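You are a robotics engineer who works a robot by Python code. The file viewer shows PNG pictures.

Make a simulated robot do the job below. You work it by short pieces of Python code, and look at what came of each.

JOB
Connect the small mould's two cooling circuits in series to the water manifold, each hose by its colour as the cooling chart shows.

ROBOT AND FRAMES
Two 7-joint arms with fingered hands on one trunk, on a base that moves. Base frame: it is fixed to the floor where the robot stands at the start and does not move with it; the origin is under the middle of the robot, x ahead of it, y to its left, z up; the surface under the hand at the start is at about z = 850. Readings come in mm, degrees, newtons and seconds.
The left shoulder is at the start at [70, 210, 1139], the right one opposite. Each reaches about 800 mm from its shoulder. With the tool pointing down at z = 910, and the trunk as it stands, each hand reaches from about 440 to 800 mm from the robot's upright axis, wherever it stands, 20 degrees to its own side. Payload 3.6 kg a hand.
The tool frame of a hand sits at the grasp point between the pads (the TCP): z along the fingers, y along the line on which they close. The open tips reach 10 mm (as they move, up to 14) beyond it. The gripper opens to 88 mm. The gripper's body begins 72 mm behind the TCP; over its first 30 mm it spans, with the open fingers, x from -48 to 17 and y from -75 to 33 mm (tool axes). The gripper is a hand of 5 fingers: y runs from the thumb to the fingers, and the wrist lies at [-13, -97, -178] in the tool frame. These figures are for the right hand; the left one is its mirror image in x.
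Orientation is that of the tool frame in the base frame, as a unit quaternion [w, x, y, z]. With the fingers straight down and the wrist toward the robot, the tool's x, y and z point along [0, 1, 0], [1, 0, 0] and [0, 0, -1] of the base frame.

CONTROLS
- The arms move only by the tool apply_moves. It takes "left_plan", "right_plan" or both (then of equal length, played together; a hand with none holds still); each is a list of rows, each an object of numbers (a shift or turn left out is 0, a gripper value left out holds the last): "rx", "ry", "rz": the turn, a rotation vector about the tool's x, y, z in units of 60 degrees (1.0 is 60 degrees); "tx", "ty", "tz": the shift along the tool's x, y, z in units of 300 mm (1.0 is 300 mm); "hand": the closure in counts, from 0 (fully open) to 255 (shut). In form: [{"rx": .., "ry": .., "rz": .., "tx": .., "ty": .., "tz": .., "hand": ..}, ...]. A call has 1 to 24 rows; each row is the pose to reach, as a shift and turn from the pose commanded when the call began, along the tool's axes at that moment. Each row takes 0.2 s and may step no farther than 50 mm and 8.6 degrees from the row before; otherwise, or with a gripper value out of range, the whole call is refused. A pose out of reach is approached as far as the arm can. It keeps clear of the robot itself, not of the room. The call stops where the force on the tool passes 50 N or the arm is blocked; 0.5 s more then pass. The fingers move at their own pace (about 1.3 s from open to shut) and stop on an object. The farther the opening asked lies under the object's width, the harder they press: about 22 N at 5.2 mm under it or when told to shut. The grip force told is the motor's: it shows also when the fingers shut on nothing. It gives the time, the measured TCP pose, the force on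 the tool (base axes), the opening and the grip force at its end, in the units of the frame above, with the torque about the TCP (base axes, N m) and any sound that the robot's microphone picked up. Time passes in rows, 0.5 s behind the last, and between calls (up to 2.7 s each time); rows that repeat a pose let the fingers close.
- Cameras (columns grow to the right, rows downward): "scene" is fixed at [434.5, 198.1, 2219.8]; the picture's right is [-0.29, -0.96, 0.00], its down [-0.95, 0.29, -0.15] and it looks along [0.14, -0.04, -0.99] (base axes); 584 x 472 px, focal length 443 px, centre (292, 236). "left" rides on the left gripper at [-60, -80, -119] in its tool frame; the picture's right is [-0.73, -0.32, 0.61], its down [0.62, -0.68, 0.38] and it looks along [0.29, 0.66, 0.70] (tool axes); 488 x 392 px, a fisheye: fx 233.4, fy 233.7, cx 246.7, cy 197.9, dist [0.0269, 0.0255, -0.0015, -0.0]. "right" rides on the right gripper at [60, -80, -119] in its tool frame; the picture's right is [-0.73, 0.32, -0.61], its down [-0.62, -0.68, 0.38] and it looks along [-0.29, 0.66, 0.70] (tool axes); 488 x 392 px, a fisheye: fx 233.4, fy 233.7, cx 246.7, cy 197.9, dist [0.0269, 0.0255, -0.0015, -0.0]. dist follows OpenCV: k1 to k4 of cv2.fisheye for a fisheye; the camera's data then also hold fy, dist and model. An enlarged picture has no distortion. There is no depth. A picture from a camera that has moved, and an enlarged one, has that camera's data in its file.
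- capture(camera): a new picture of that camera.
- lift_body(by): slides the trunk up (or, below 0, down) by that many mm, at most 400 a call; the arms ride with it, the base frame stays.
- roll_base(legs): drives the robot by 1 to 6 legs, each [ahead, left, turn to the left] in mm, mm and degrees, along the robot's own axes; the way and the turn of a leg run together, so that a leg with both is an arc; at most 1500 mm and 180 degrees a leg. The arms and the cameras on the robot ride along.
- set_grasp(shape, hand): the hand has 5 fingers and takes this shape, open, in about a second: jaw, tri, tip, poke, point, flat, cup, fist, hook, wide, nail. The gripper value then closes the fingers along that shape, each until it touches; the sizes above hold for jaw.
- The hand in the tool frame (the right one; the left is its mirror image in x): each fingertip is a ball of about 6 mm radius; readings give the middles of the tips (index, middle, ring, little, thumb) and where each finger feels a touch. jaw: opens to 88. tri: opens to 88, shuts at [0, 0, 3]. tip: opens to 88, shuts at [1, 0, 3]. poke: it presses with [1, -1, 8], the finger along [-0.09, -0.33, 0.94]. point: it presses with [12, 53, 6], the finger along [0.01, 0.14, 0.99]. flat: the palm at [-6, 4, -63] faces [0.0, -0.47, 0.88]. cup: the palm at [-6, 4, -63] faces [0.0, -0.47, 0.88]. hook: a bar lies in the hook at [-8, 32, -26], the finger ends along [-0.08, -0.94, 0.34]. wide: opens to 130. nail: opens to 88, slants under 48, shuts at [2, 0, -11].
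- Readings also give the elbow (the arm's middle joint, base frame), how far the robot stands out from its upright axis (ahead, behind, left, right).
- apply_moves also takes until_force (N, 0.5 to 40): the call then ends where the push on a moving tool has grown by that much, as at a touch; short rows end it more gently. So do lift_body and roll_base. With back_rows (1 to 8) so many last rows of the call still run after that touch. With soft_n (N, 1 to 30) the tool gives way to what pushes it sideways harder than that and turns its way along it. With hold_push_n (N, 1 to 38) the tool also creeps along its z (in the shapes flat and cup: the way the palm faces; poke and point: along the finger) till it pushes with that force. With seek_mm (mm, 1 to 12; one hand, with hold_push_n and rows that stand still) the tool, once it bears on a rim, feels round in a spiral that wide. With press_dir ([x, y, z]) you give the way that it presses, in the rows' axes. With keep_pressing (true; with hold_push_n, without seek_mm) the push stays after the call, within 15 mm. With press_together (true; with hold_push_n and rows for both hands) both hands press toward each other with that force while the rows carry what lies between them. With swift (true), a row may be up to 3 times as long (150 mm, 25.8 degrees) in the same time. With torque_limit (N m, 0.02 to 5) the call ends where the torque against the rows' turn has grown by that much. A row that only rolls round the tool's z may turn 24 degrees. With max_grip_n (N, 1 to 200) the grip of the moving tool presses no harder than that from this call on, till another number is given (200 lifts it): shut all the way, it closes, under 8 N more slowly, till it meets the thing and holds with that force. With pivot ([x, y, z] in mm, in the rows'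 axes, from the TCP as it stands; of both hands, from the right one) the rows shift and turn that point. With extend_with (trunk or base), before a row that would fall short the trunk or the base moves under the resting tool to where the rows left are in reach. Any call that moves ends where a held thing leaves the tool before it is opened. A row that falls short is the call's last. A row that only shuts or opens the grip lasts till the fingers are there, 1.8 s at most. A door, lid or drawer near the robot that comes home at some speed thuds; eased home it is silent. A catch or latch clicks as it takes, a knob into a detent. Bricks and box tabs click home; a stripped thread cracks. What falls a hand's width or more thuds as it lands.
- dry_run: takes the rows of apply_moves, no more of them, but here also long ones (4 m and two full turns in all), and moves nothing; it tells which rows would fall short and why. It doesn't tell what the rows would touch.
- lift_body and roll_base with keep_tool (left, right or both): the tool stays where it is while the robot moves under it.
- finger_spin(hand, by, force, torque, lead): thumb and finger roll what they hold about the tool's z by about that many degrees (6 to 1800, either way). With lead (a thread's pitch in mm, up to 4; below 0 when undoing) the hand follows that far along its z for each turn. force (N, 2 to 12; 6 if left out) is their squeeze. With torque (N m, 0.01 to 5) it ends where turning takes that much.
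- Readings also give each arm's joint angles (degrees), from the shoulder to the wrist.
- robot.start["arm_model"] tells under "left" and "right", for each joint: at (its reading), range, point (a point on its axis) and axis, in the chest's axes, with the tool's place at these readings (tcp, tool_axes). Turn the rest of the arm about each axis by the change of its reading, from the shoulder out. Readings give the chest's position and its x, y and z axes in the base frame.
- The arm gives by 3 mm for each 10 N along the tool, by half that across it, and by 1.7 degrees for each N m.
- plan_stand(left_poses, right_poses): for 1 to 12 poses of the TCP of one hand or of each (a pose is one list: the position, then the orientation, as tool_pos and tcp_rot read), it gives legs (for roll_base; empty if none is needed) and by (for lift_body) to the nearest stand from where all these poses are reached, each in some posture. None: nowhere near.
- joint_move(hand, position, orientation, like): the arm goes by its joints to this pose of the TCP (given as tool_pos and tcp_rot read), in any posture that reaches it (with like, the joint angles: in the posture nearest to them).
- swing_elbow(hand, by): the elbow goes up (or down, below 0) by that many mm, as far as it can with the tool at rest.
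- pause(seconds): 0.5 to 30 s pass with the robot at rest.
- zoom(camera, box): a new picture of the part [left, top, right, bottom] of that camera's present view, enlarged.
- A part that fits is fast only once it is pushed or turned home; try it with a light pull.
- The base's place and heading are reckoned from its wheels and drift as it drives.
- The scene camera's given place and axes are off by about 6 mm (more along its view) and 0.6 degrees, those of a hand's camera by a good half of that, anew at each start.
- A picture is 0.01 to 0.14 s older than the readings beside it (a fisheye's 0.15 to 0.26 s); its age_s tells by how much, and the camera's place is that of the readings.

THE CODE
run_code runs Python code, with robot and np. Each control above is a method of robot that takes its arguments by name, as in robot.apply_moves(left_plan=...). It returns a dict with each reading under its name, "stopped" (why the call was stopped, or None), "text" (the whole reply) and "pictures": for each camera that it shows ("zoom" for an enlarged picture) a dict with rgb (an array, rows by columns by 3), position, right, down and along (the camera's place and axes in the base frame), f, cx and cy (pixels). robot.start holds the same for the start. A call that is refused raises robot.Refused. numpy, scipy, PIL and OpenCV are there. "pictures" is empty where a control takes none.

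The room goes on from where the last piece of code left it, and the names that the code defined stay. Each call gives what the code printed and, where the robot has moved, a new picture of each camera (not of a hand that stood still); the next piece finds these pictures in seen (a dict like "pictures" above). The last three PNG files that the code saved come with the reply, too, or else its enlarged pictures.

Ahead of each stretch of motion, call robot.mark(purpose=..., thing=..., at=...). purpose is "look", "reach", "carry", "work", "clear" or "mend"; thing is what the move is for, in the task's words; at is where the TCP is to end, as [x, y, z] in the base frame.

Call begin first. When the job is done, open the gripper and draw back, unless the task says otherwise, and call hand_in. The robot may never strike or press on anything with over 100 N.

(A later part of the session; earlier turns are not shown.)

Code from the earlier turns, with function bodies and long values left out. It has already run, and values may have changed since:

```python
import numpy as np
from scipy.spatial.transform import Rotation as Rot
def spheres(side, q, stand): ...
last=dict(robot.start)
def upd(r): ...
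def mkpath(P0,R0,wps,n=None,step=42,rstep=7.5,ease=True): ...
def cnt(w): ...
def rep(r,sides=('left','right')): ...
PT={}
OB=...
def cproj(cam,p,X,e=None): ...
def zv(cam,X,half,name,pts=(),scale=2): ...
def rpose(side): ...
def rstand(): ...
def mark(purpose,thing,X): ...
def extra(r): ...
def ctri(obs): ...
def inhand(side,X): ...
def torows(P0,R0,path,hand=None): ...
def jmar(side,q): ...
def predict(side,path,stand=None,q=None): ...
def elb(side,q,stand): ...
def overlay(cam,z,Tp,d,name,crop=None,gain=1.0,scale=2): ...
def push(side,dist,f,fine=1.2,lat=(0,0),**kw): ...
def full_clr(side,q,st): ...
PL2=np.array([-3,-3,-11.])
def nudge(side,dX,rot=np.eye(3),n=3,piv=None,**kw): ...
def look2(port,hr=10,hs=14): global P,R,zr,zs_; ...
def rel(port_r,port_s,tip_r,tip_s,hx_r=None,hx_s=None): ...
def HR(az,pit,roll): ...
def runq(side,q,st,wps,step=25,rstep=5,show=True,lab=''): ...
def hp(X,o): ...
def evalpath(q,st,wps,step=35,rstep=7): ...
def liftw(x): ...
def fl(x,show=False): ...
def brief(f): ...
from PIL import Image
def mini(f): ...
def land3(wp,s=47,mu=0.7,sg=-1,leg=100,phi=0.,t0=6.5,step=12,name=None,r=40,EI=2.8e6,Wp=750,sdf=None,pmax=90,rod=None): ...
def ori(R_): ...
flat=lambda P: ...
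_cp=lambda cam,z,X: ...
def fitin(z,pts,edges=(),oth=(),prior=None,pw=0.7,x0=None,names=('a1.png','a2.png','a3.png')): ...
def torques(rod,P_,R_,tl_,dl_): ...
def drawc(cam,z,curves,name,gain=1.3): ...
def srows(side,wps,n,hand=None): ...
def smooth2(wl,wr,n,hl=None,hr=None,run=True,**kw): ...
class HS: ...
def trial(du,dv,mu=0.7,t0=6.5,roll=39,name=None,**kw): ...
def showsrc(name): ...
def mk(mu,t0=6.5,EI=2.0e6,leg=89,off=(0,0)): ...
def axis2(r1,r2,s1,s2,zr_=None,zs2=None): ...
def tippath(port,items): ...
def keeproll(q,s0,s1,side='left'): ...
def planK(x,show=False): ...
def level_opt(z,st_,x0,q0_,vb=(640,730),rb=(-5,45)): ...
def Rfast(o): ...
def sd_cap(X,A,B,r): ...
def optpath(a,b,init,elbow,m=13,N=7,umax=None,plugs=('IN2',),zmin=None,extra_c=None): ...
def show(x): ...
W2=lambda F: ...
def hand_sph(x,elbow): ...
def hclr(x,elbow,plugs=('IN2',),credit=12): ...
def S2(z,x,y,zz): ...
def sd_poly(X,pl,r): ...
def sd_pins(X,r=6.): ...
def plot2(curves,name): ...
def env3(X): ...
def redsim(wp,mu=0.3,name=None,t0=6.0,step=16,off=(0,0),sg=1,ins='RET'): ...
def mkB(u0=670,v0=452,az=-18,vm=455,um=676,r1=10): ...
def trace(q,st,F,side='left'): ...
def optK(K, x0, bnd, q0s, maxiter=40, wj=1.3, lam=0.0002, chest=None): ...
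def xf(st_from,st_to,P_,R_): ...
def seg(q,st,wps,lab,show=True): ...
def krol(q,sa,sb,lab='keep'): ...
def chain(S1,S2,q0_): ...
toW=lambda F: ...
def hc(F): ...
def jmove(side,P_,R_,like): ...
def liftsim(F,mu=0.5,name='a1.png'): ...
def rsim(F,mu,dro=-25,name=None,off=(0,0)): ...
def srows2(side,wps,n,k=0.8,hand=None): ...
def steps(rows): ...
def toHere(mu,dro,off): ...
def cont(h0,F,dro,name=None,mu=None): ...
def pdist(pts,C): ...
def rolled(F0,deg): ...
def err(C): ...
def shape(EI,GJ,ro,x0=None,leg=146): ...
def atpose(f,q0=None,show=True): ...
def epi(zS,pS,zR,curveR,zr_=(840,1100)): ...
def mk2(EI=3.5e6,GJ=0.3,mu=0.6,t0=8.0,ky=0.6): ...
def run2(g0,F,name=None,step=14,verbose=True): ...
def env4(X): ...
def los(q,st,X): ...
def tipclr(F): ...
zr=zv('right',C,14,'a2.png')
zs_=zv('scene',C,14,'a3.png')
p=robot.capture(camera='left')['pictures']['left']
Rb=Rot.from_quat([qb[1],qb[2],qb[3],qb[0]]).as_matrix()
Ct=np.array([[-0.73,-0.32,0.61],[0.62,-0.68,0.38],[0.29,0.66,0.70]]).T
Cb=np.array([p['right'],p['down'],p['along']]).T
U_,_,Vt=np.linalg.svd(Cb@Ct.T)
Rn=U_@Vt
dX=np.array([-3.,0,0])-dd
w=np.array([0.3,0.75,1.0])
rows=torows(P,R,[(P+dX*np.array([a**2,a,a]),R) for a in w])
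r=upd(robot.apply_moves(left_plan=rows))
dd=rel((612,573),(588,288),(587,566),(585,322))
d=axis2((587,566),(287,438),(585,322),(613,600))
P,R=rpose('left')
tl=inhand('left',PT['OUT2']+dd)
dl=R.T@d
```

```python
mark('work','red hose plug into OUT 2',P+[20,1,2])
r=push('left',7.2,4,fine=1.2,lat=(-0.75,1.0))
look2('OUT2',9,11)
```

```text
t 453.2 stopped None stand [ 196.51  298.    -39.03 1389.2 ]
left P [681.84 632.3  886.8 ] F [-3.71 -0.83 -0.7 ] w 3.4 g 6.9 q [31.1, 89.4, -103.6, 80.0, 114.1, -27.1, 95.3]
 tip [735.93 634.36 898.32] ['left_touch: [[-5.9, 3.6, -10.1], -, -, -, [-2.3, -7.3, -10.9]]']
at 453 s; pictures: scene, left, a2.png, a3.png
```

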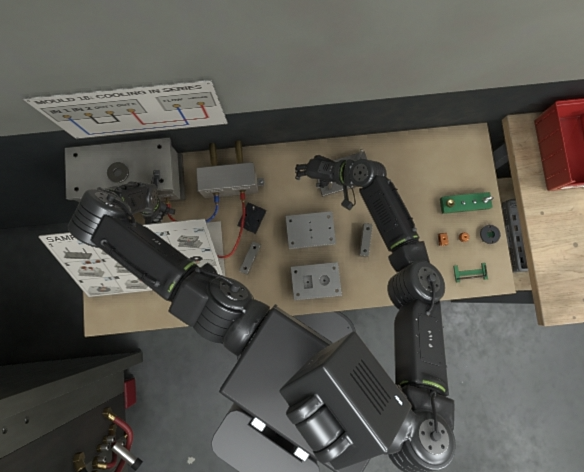

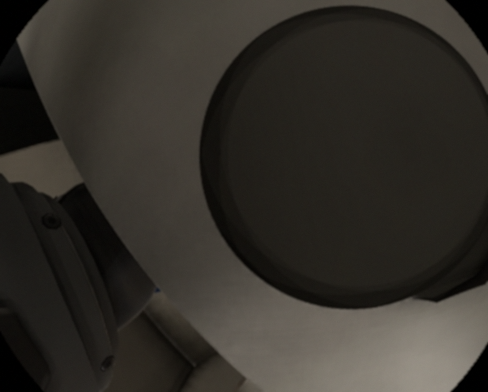

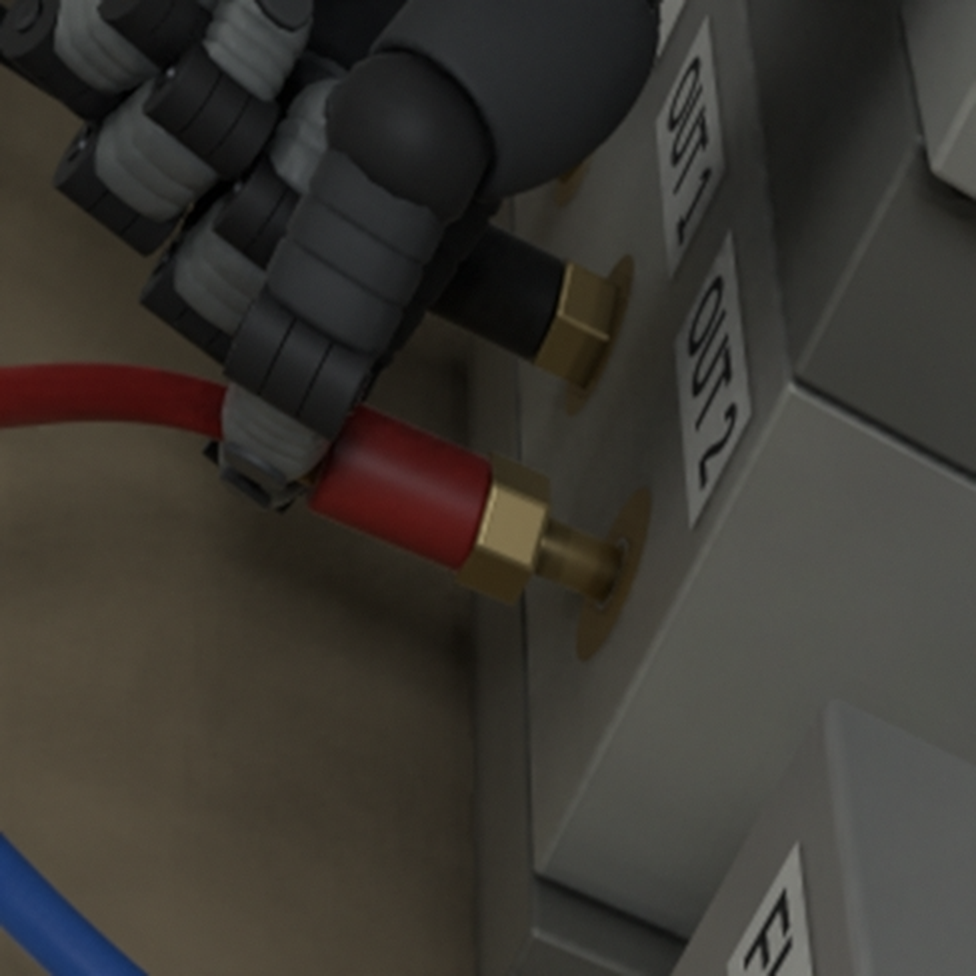

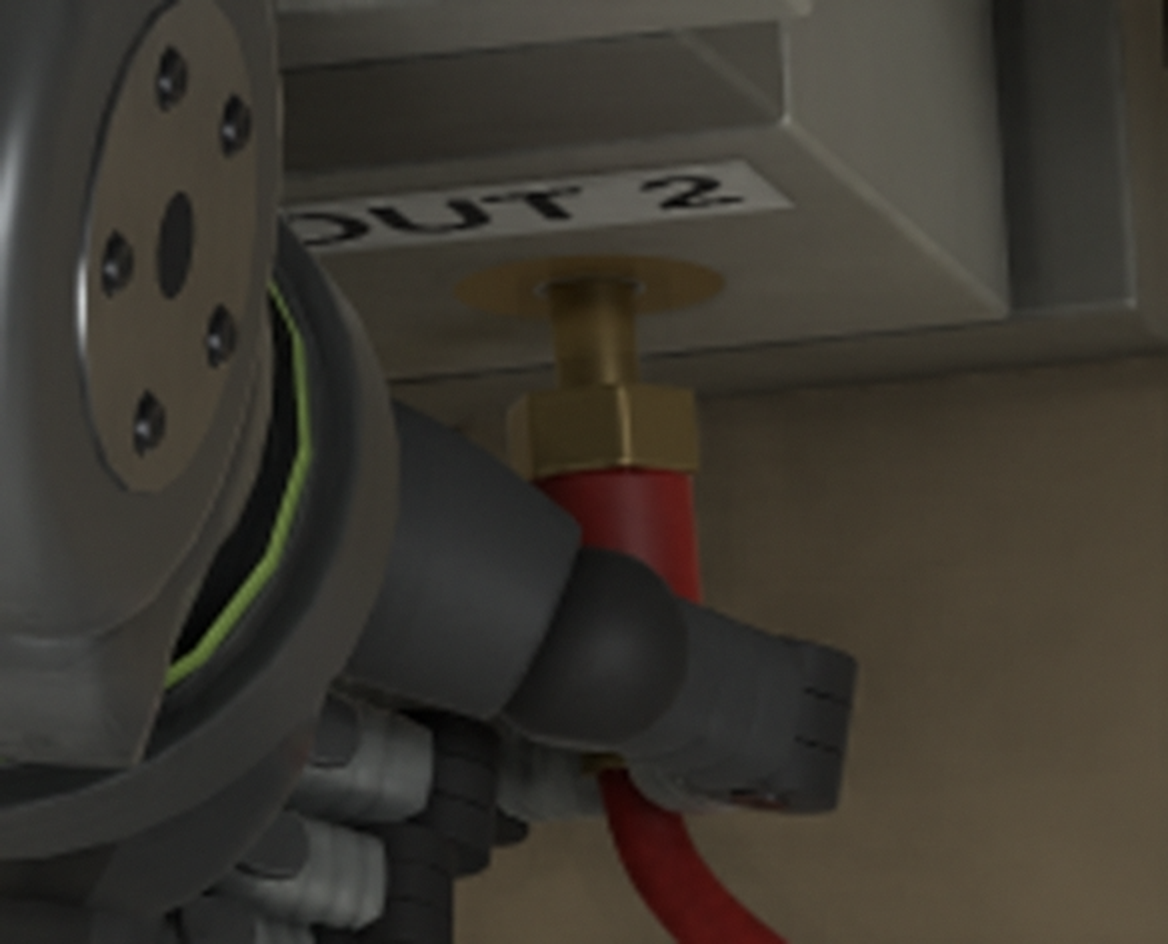

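```python
d=axis2((612,572),(335,455),(592,287),(616,520))
P,R=rpose('left');print(R.T@d,ori(R),P+R@PL2)
L=45.
dX=np.array([0.6,d[1]*L,d[2]*L]);print(dX)
for a in(-9,-8,-7,-6,-5,-4):print(a,HR(a,-3,35).T@[1,0,0])
q0=np.array(last['left_joint angles'],float);st=rstand()
C=P+R@PL2+dX
for o in[(-6.5,-3,35),(-7,-4,35)]:
    qs=runq('left',q0,st,[hp(C,o),hp(C+[14,0,0],o)],show=False);X,r_,_,_=spheres('left',qs[-1],st);c=OB['mould'](X)-r_
    print(o,[(int(i),round(c[i])) for i in np.argsort(c)[:5]],'card',min(full_clr('left',x,st)[0] for x in qs))
```

```text
az 1.3 pitch 3.3
[-0.97  0.03 -0.24] (np.float64(-7.86833272296083), np.float64(-7.223013964947772), np.float64(35.24342176753816)) [687.98 630.55 897.05]
[0.6  1.03 2.59]
-9 [-0.99  0.1  -0.13]
-8 [-0.99  0.08 -0.12]
-7 [-0.99  0.07 -0.11]
-6 [-0.99  0.06 -0.1 ]
-5 [-0.99  0.04 -0.09]
-4 [-1.    0.03 -0.08]
(-6.5, -3, 35) [(21, 6), (10, 6), (20, 8), (7, 8), (9, 10)] card 19
(-7, -4, 35) [(21, 4), (10, 5), (20, 6), (7, 6), (9, 10)] card 21
at 453 s; pictures: none, as the robot has not moved
```

```python
rot=HR(-4.8,-3,35.2)@R.T
r=nudge('left',[0.8,1.1,2.7],rot,n=4,until_force=6)
look2('OUT2',9,11)
```

```text
t 454.5 stopped None stand [ 196.51  298.    -39.04 1389.2 ]
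left P [683.45 632.92 890.  ] F [-2.18 -0.33  0.3 ] w 3.3 g 6.8 q [30.1, 91.1, -104.1, 83.1, 111.6, -21.1, 100.7]
 pinch [688.72 631.44 900.53] ['left_touch: [[-5.6, 2.5, -9.9], -, -, -, [-2.2, -8.0, -11.6]]']
at 454 s; pictures: scene, left, a2.png, a3.png
```

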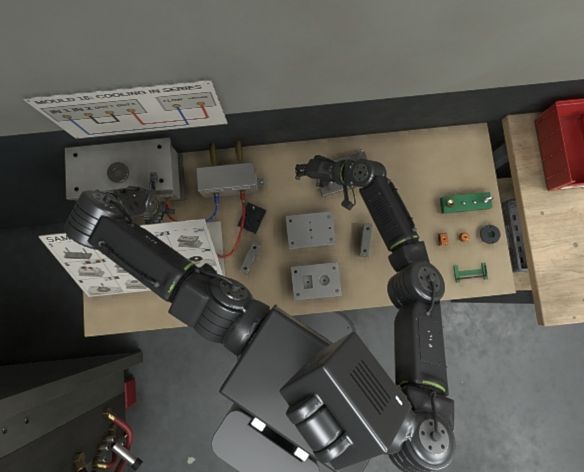

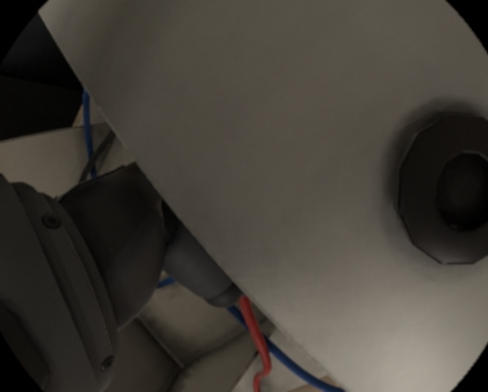

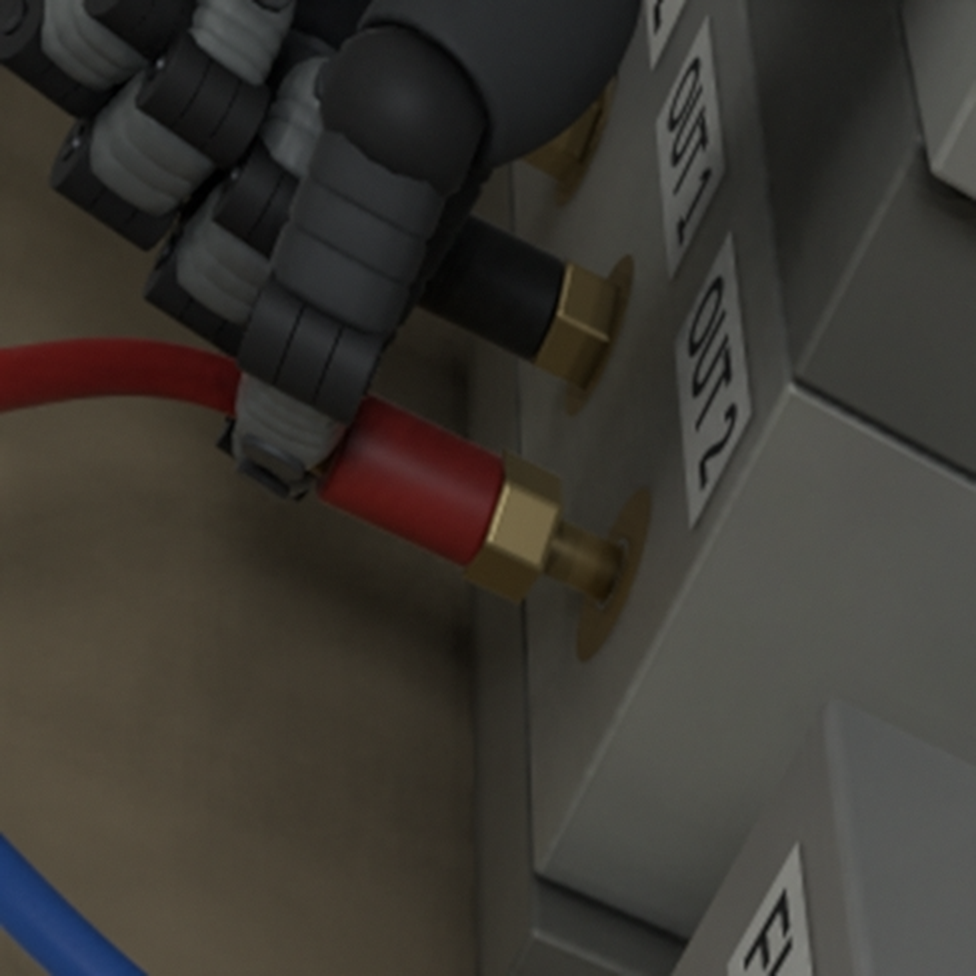

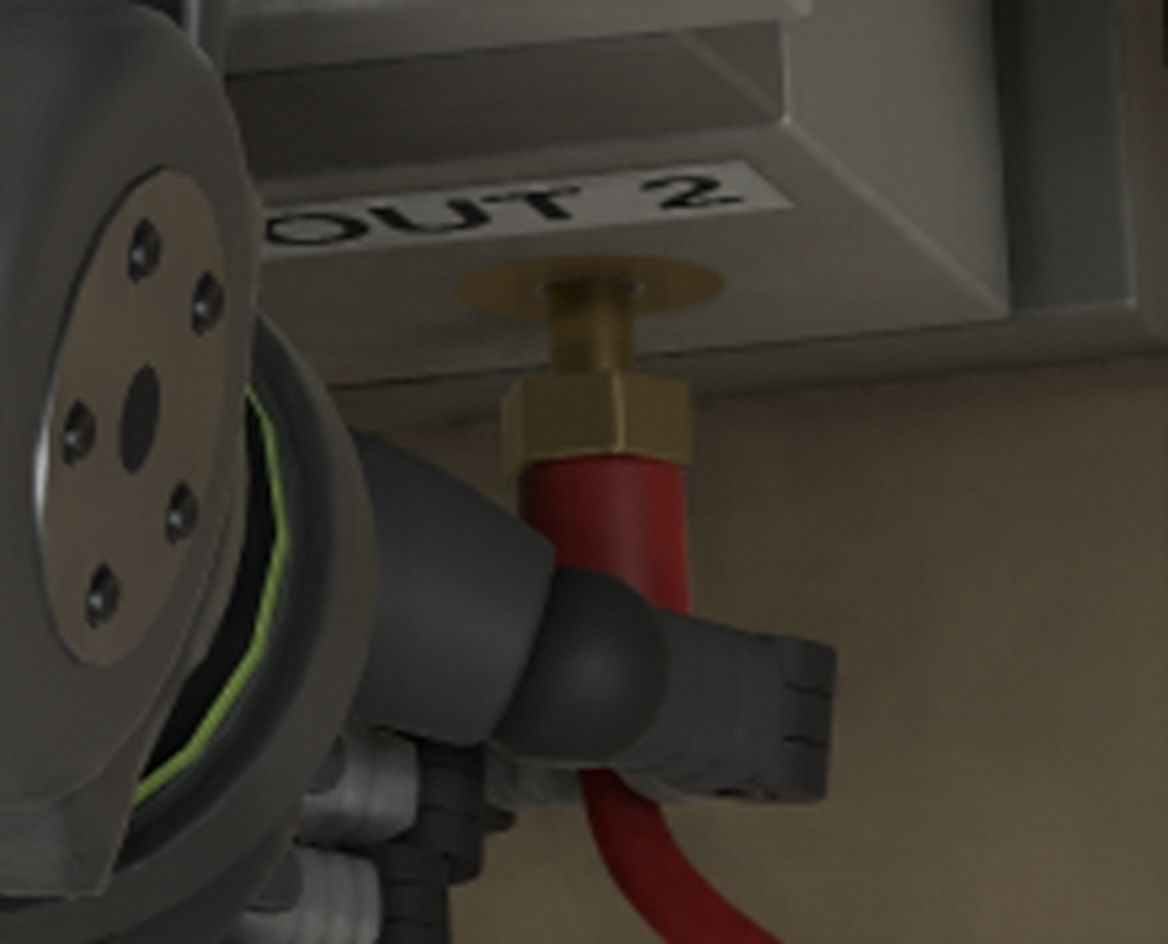

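```python
d=axis2((612,572),(347,445),(590,287),(606,560))
P,R=rpose('left');Xh,_=ctri([('right',zr,540,541),('scene',zs_,596,385)]);print(Xh)
dl=R.T@d;tl=inhand('left',PT['OUT2']+[4.2,0,0]);print(tl,dl)
lat=(float(np.clip(d[1]*42,-1,1)),float(np.clip(d[2]*42,-1,1)));print(lat)
r=push('left',20.5,19,fine=0.9,lat=lat)
look2('OUT2',9,11)
```

```text
az -0.6 pitch 1.1
[722.21 634.24 899.74]
[-50.75   2.25 -16.86] [-0.99  0.02 -0.11]
(-0.4225081318975441, 0.8057980961342762)
t 459.7 stopped None stand [ 191.74  297.37  -39.03 1389.6 ]
left P [697.3 633.5 889.1] F [-17.4   -1.18   0.1 ] w 0.9 g 7.1 q [30.8, 89.6, -102.9, 79.6, 113.3, -23.8, 98.9]
 tip [750.77 635.49 898.94] ['left_touch: [[-5.9, 5.5, -9.8], -, -, -, [-1.6, -7.3, -10.9]]', 'heard: snap']
at 460 s; pictures: scene, left, a2.png, a3.png
```

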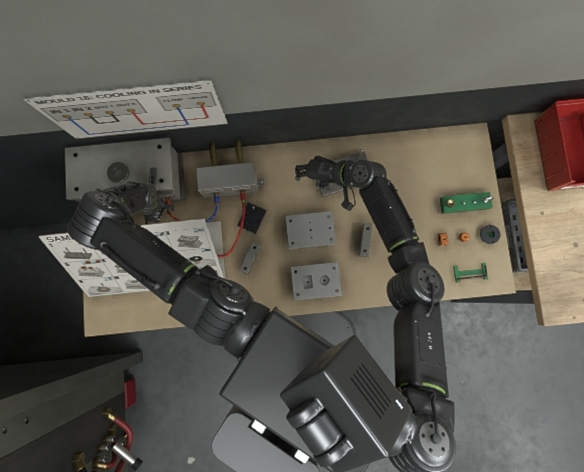

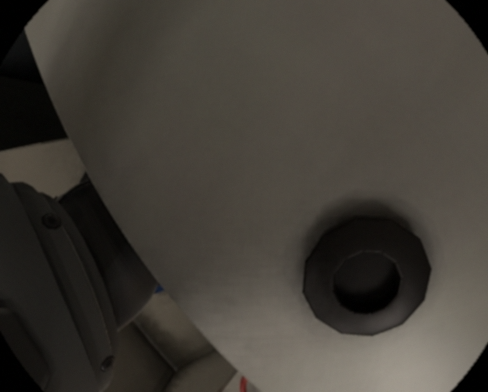

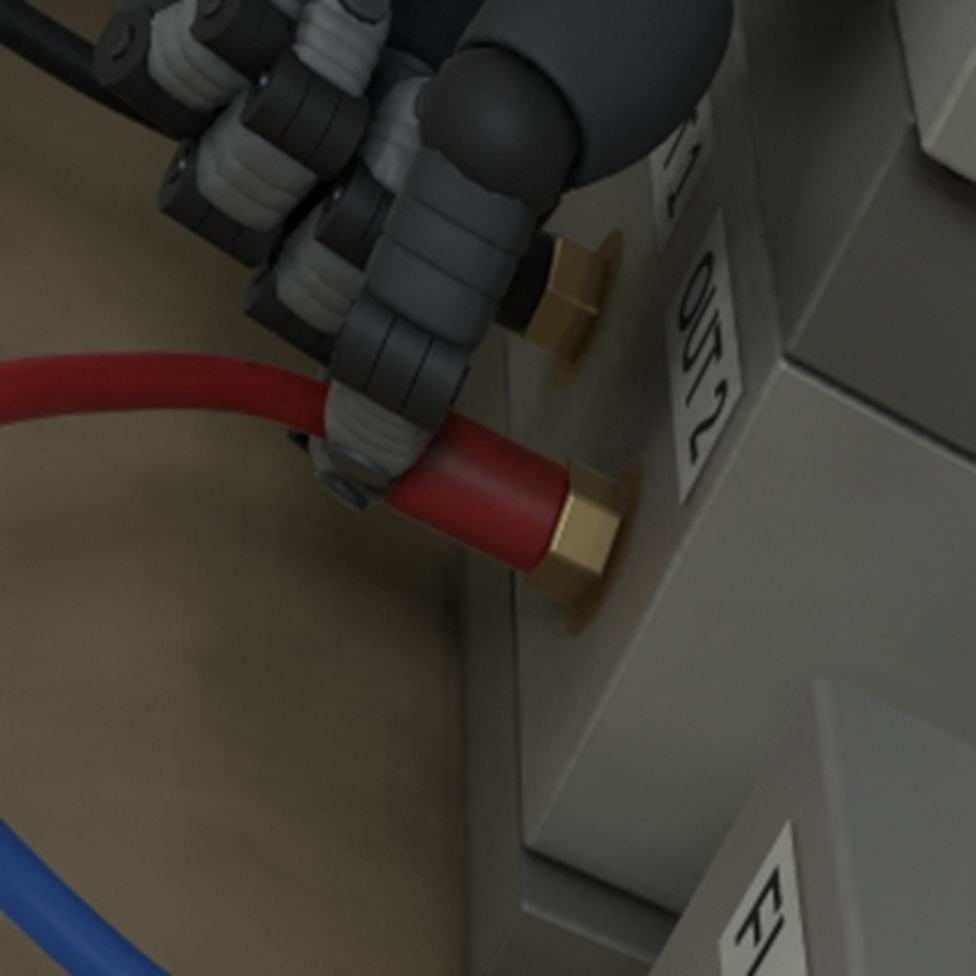

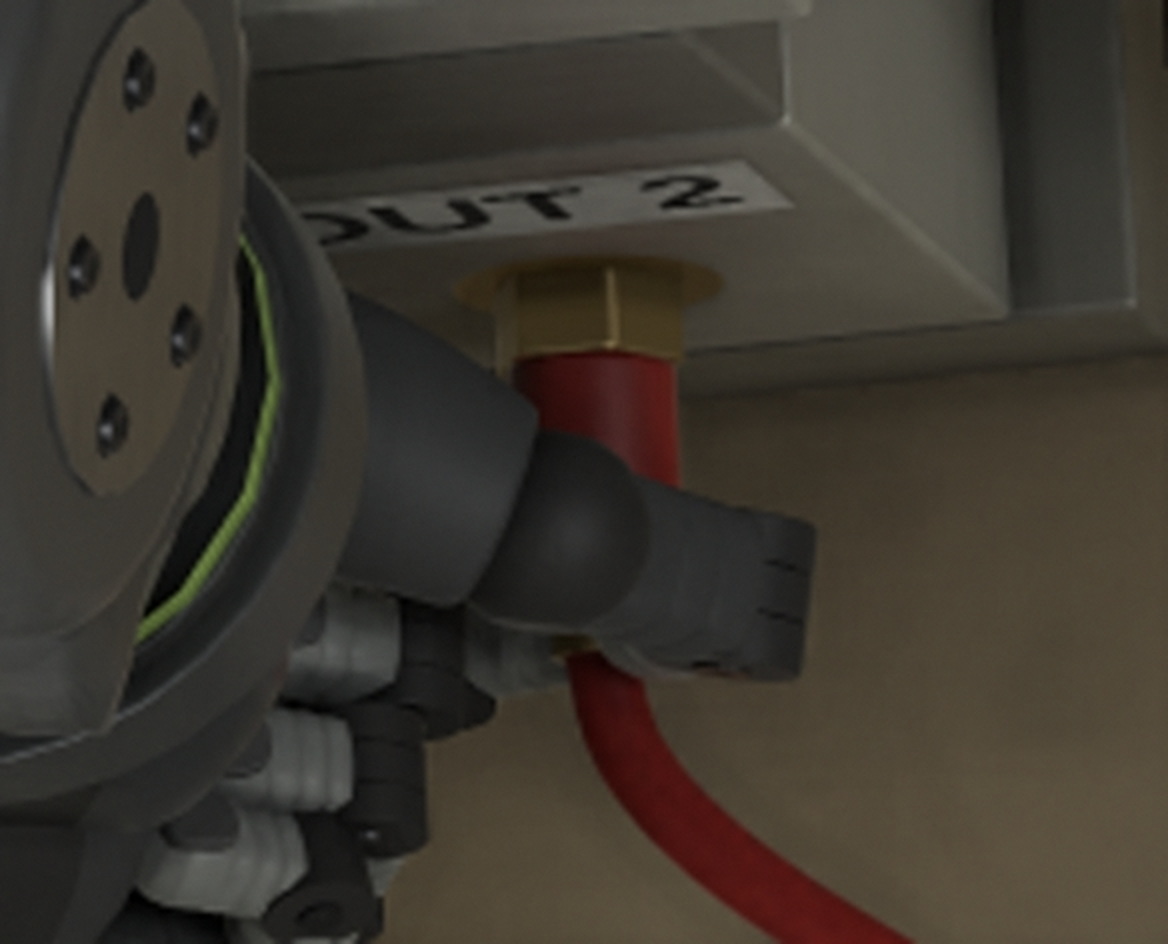

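```python
r=push('left',-14,23,fine=1.75)
look2('OUT2',9,11)
```

```text
t 462.0 stopped None stand [ 198.04  298.    -39.05 1389.4 ]
left P [694.35 632.41 891.1 ] F [ 7.41 -0.38 -1.4 ] w 2.5 g 6.8 q [30.2, 90.9, -103.1, 82.2, 110.7, -22.0, 101.5]
 tip [747.78 634.43 901.14] ['left_touch: [[-3.2, 3.4, -9.6], -, -, -, [-1.3, -7.2, -10.7]]']
at 462 s; pictures: scene, right, left, a2.png, a3.png
```

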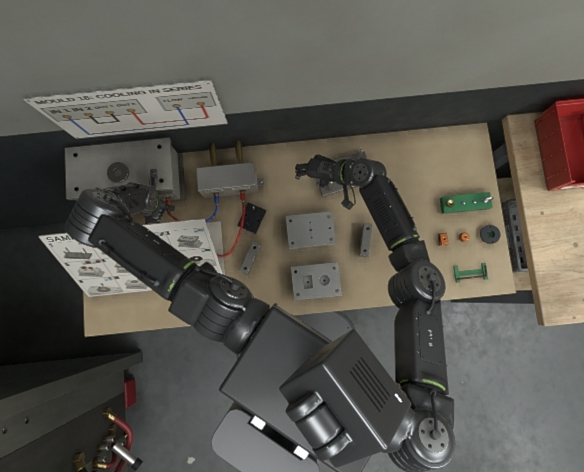

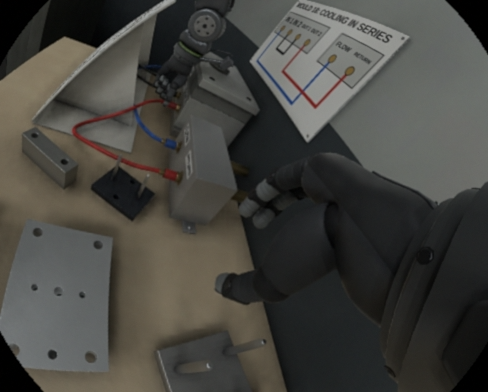

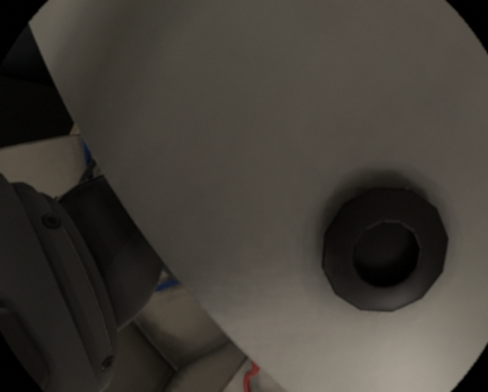

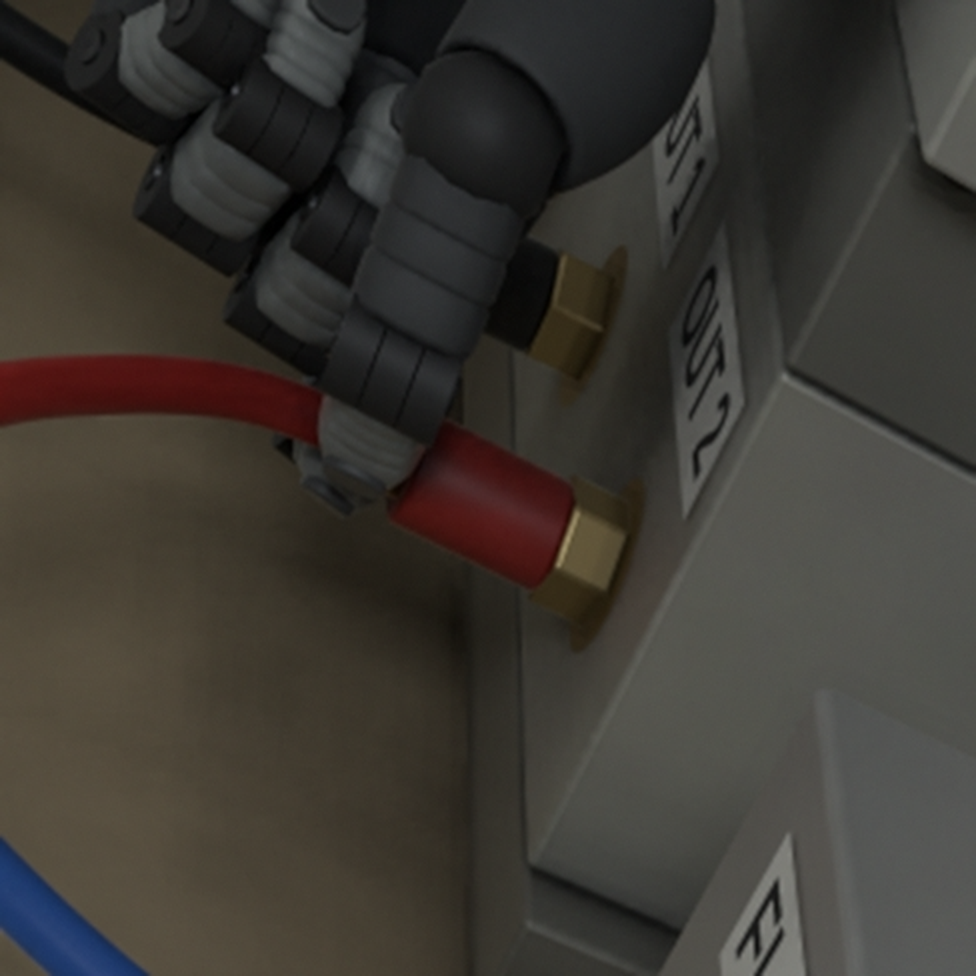

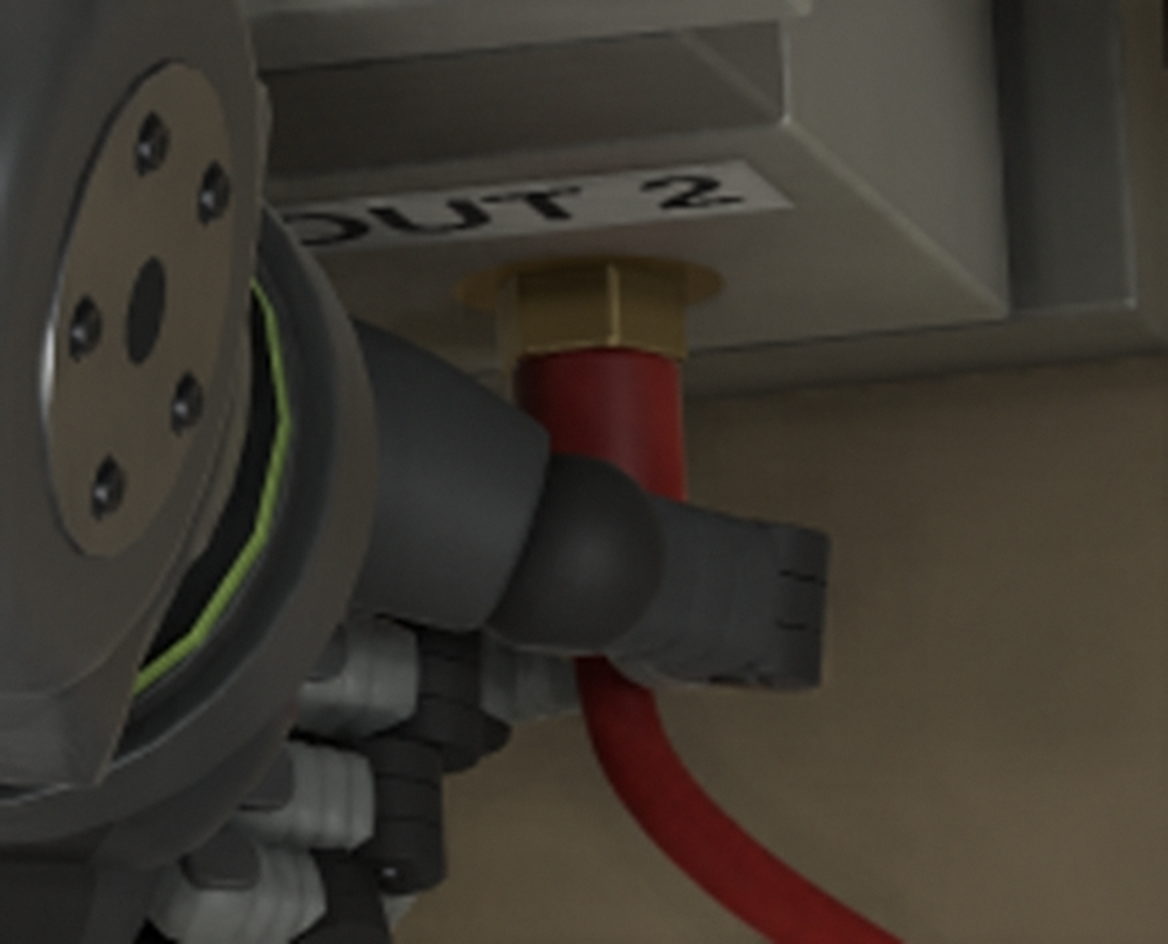

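```python
P,R=rpose('left');print(ori(R),P+R@PL2)
q0=np.array(last['left_joint angles'],float);st=rstand();qr=np.array(last['right_joint angles'],float)
for F in ([(692,640,922,-4,-3,35),(692,638,1000,-4,-3,34),(715,600,1095,-8,0,30),(715,510,1150,-16,2,26)],
          [(692,640,922,-4,-3,35),(694,630,1000,-4,-3,34),(712,570,1080,-10,0,30),(700,450,1130,-22,2,26)],
          [(692,640,922,-4,-3,35),(694,630,1000,-4,-3,34),(712,570,1080,-12,0,30),(690,400,1130,-30,2,22)],
          [(692,640,922,-4,-3,35),(694,630,1000,-4,-3,34),(715,620,1100,-6,0,30),(742,590,1168,-10,0,28)]):
    qs=runq('left',q0,st,W2(F),lab=str(F[-1]));print('   elb',elb('left',qs[-1],st).round(),[full_clr('left',x,st)[:2] for x in qs[::2]])
Pr,Rr=rpose('right')
for dv in([-60,-80,50],[-40,-120,60],[-80,-150,70]):
    qs=runq('right',qr,st,[(Pr+dv,Rr)],lab=str(dv))
```

```text
(np.float64(-4.955063297997112), np.float64(-2.7961908652396033), np.float64(34.957793220805996)) [699.52 630.92 901.68]
(715, 510, 1150, -16, 2, 26) jm 18 card 26 mould 19 wall 100 err 0.0 q [ 30. 121. -62. 126.  86. -58. 131.]
   elb [ 516.  665. 1513.] [(26, 19), (36, 19), (35, 24), (51, 49), (55, 85), (61, 114), (73, 140)]
(700, 450, 1130, -22, 2, 26) jm 13 card 26 mould 18 wall 103 err 0.0 q [ 32. 111. -59. 131.  77. -66. 139.]
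   elb [ 547.  665. 1470.] [(26, 19), (37, 18), (38, 21), (49, 41), (56, 70), (54, 95), (54, 129)]
(690, 400, 1130, -30, 2, 22) jm 1 card 26 mould 18 wall 104 err 0.0 q [ 31.  99. -51. 135.  70. -80. 142.]
   elb [ 579.  652. 1423.] [(26, 19), (37, 18), (38, 21), (50, 42), (57, 69), (55, 92), (55, 125), (55, 163)]
(742, 590, 1168, -10, 0, 28) jm 22 card 26 mould 18 wall 82 err 0.0 q [ 33. 125. -68. 112. 100. -57. 112.]
   elb [ 497.  669. 1523.] [(26, 19), (37, 18), (37, 23), (47, 50), (56, 91), (84, 133)]
[-60, -80, 50] jm 13 card 271 mould 370 wall 131 err 0.0 q [ 64.   7. -80.  70. 106. -54. -52.]
[-40, -120, 60] jm 11 card 276 mould 373 wall 125 err 0.0 q [ 66.   5. -76.  60. 110. -61. -60.]
[-80, -150, 70] jm 12 card 274 mould 372 wall 129 err 0.0 q [ 65.  16. -76.  73. 110. -61. -57.]
at 462 s; pictures: none, as the robot has not moved
```

```python
P,R=rpose('left');Pr,Rr=rpose('right')
F=[(693,640,926,-4,-3,35),(693,637,1000,-4,-3,34),(714,598,1092,-8,0,30),(712,510,1150,-16,2,26)]
pre=[(P+[2,0,0],R),(P+[3,0,0],R),(P+[3,0,0]-7*R[:,2],R),(P+[2,0,0]-16*R[:,2],R)]
dense=[pre[-1]]+mkpath(pre[-1][0],R,W2(F),n=400,ease=False)
n=15;w=np.sin(np.pi*(np.arange(n)+1.0)/(n+0.6))**0.8;ix=np.round(400*np.cumsum(w)/w.sum()).astype(int)
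path=pre+[dense[i] for i in ix]
zz=np.array([(p_[0]+p_[1]@PL2)[2] for p_ in path])
hand=[cnt(14),cnt(21),cnt(21),cnt(21)]+[int(round(cnt(21)*np.clip(1-(z-960)/170,0,1))) for z in zz[4:]]
rl=torows(P,R,path,hand);N=len(rl)
s=np.clip((np.arange(1,N+1)-5)/(N-5),0,1);s=s-np.sin(2*np.pi*s)/(2*np.pi)
rr_=torows(Pr,Rr,[(Pr+np.array([-60,-80,50.])*a,Rr) for a in s],[int(round(cnt(46)*(1-a))) for a in s])
print(steps(rl),hand,zz.round())
qs,_=predict('left',path);print([full_clr('left',x,rstand())[:2] for x in qs],min(jmar('left',x) for x in qs))
t=robot.dry_run(left_plan=rl,right_plan=rr_)['text'];print([l for l in t.split('\n') if 'fingertips' not in l][:4])
assert t.count('every row is in reach')>=1 and 'fall short' not in t
mark('clear','red hose plug in OUT 2',path[-1][0])
r=upd(robot.apply_moves(left_plan=rl,right_plan=rr_));rep(r);print(rpose('left')[0],rpose('right')[0],extra(r))
z1=zv('scene',[660,620,900],95,'a1.png')
z2=zv('right',[680,600,900],55,'a2.png')
z3=zv('left',[690,640,900],150,'a3.png')
```

```text
([2, 1, 7, 9, 8, 11, 17, 22, 26, 25, 30, 29, 25, 23, 23, 21, 18, 12, 6], [0, 0, 0, 0, 0, 0, 0, 0, 0, 1, 2, 2, 2, 2, 2, 2, 1, 1, 0]) [214, 194, 194, 194, 194, 194, 194, 183, 153, 124, 93, 64, 41, 22, 6, 0, 0, 0, 0] [ 902.  902.  907.  915.  920.  931.  948.  970.  996. 1021. 1048. 1074.
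 1094. 1111. 1125. 1136. 1143. 1148. 1150.]
[(27, 8), (28, 7), (30, 7), (33, 7), (29, 14), (29, 18), (31, 18), (37, 18), (38, 22), (37, 24), (44, 36), (53, 57), (54, 78), (55, 95), (58, 110), (63, 121), (67, 130), (69, 137), (70, 140)] 16.996733547535243
['every row is in reach']
t 466.4 stopped None stand [ 196.8   298.06  -39.03 1388.9 ]
left P [ 703.91  514.85 1137.5 ] F [-1.22 -0.04 -0.1 ] w 82.9 g 0.1 q [30.7, 121.8, -63.5, 127.1, 85.0, -57.1, 130.4]
right P [ 643.32  130.95 1088.  ] F [ 0.1   0.02 -0.1 ] w 87.1 g 0.1 q [67.3, 7.8, -84.8, 71.7, 110.3, -50.8, -51.9]
[ 705.22  509.83 1137.5 ] [ 644.59  125.94 1088.  ] ["left joints allow a turn about the tool's z of: [190.0, -90.0]", "right joints allow a turn about the tool's z of: [20.0, -40.0]"]
at 466 s; pictures: scene, right, left, a1.png, a2.png, a3.png
```

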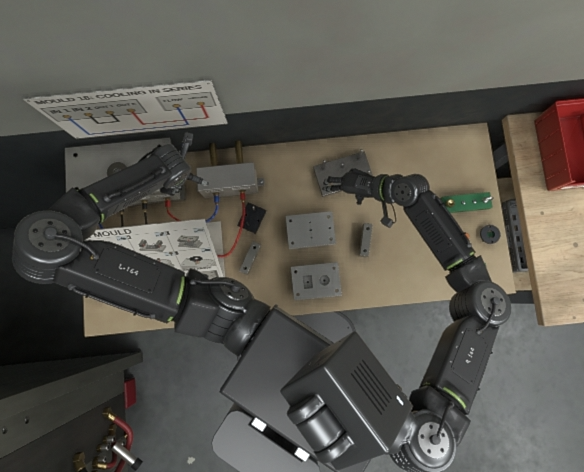

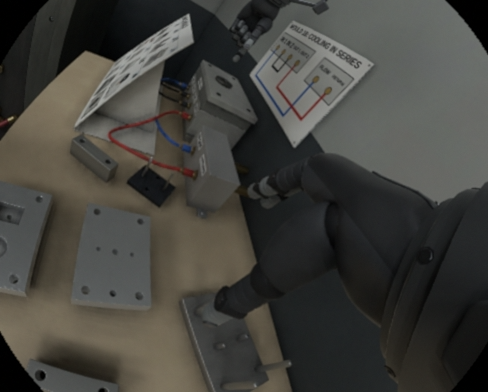

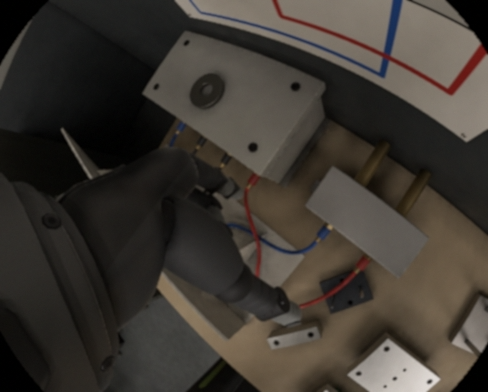

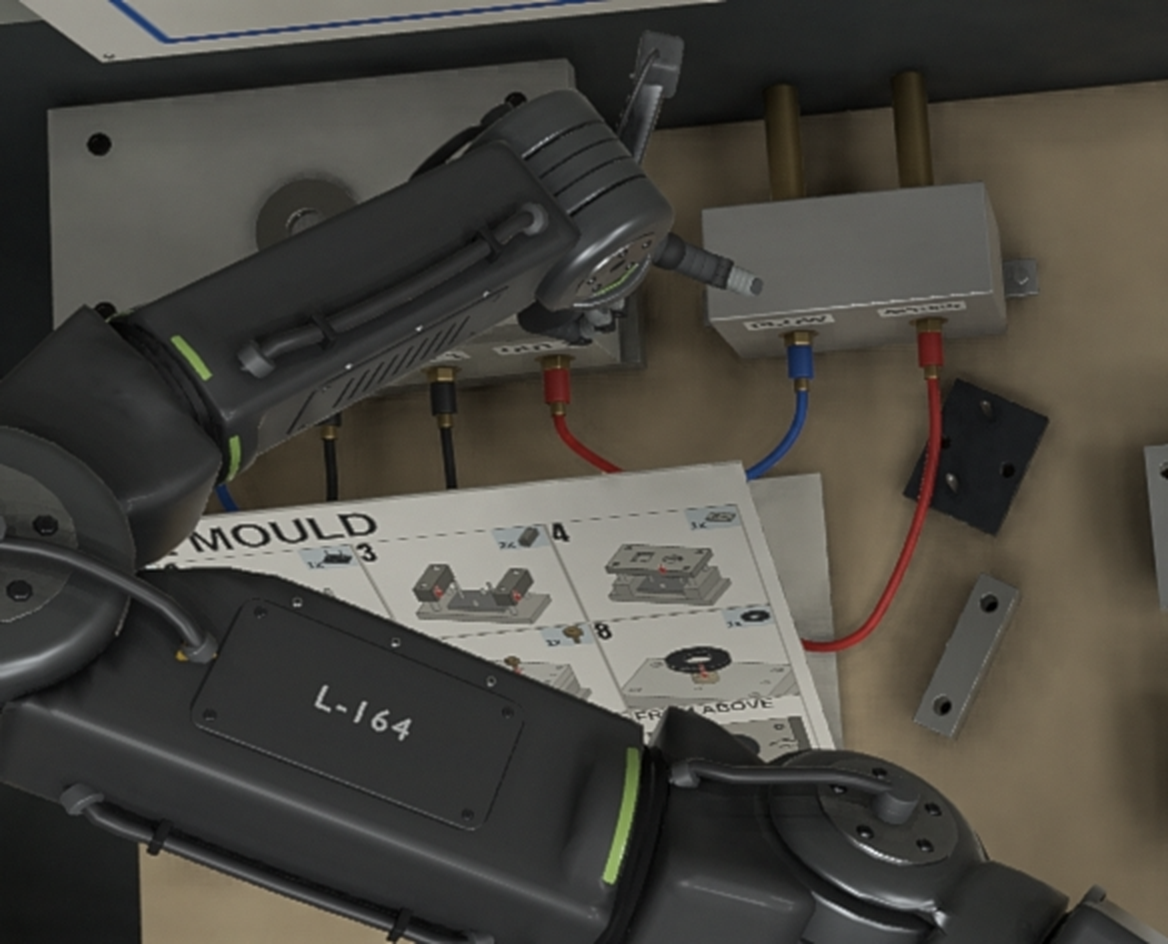

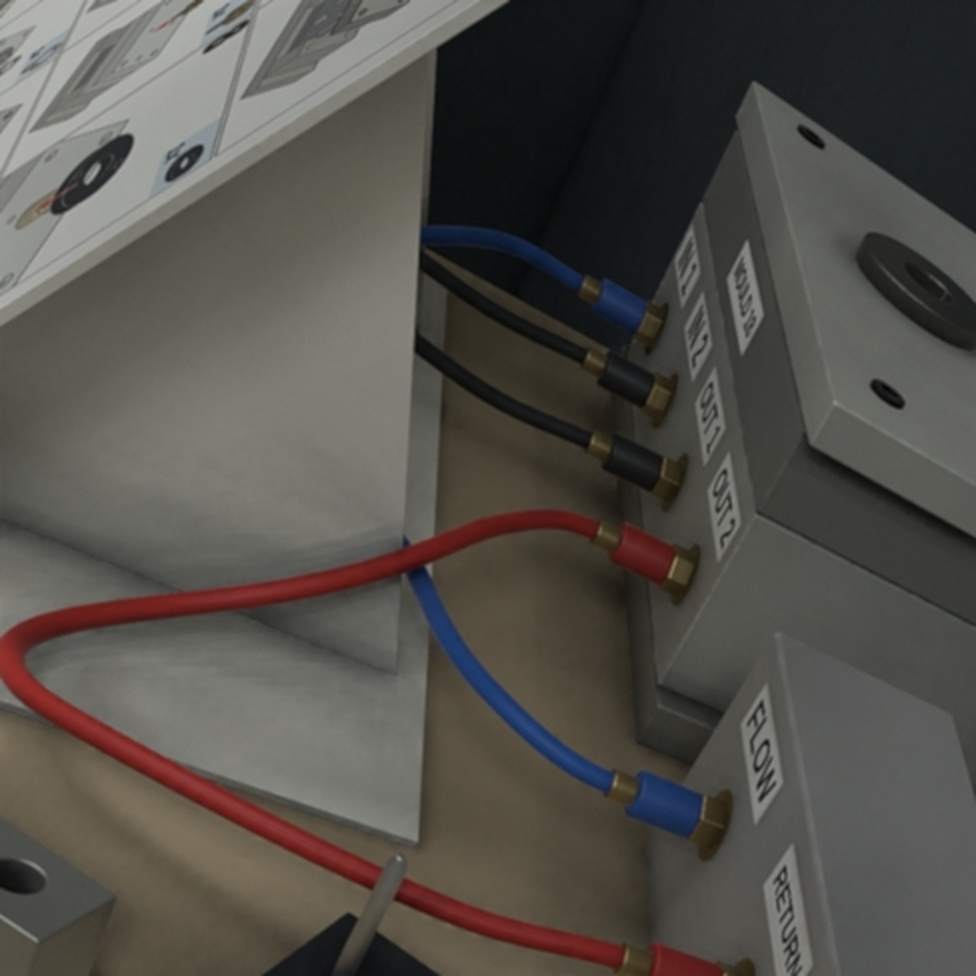

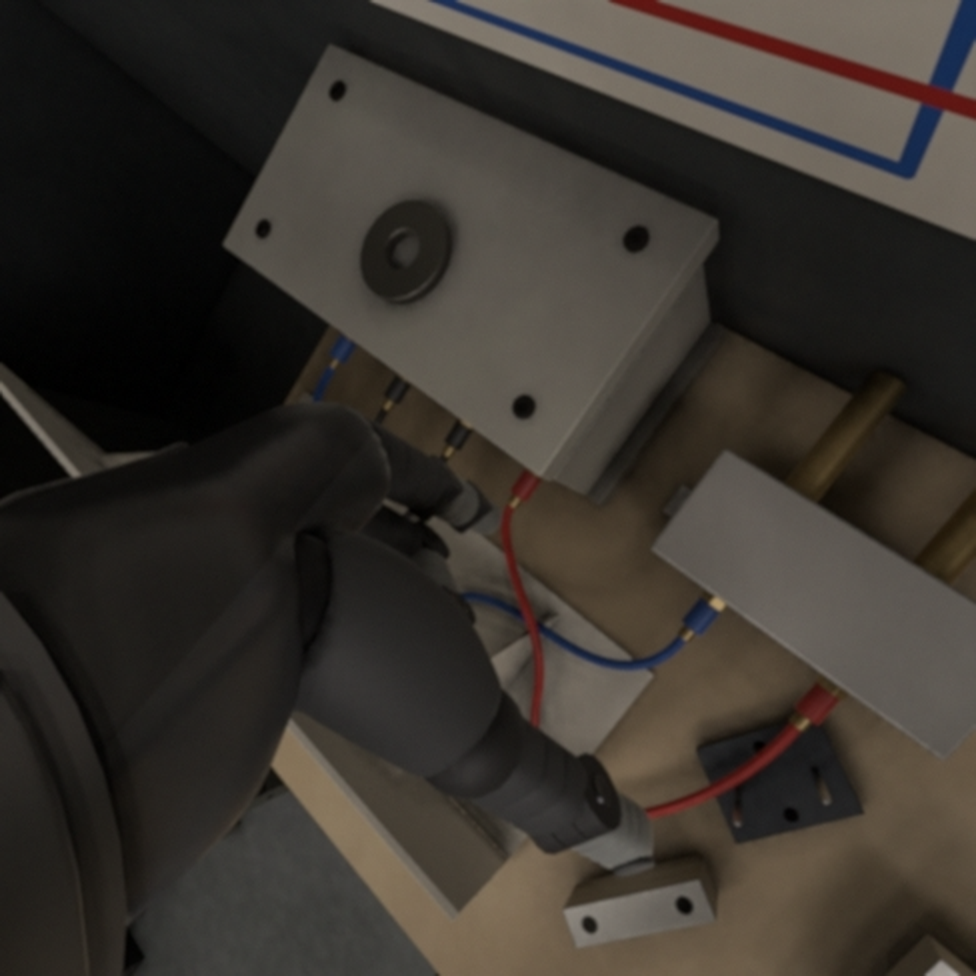

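```python
z1=robot.zoom(camera='right',box=[240,15,385,160])['pictures']['zoom']
z2=zv('right',[715,700,900],26,'tmp2.png')
z3=zv('right',[715,440,900],26,'tmp3.png')
im=Image.new('RGB',(1464,488))
for i,z in enumerate((z1,z2,z3)):im.paste(Image.fromarray(np.clip(z['rgb']*1.4,0,255).astype(np.uint8)).resize((488,488),Image.LANCZOS),(488*i,0))
im.resize((2196,732),Image.LANCZOS).save('a1.png')
s0=robot.start['pictures']['scene']['rgb'];s1=robot.capture(camera='scene')['pictures']['scene']['rgb']
im=Image.new('RGB',(1168*1,944))
im.paste(Image.fromarray(s0[100:336]).resize((1168,472),Image.LANCZOS),(0,0));im.paste(Image.fromarray(s1[100:336]).resize((1168,472),Image.LANCZOS),(0,472));im.save('a2.png')
Image.fromarray(((s0.astype(float)+s1)/2).astype(np.uint8)).resize((1168,944),Image.LANCZOS).save('a3.png')
```

```text
at 466 s; pictures: tmp3.png, a2.png, a3.png
```

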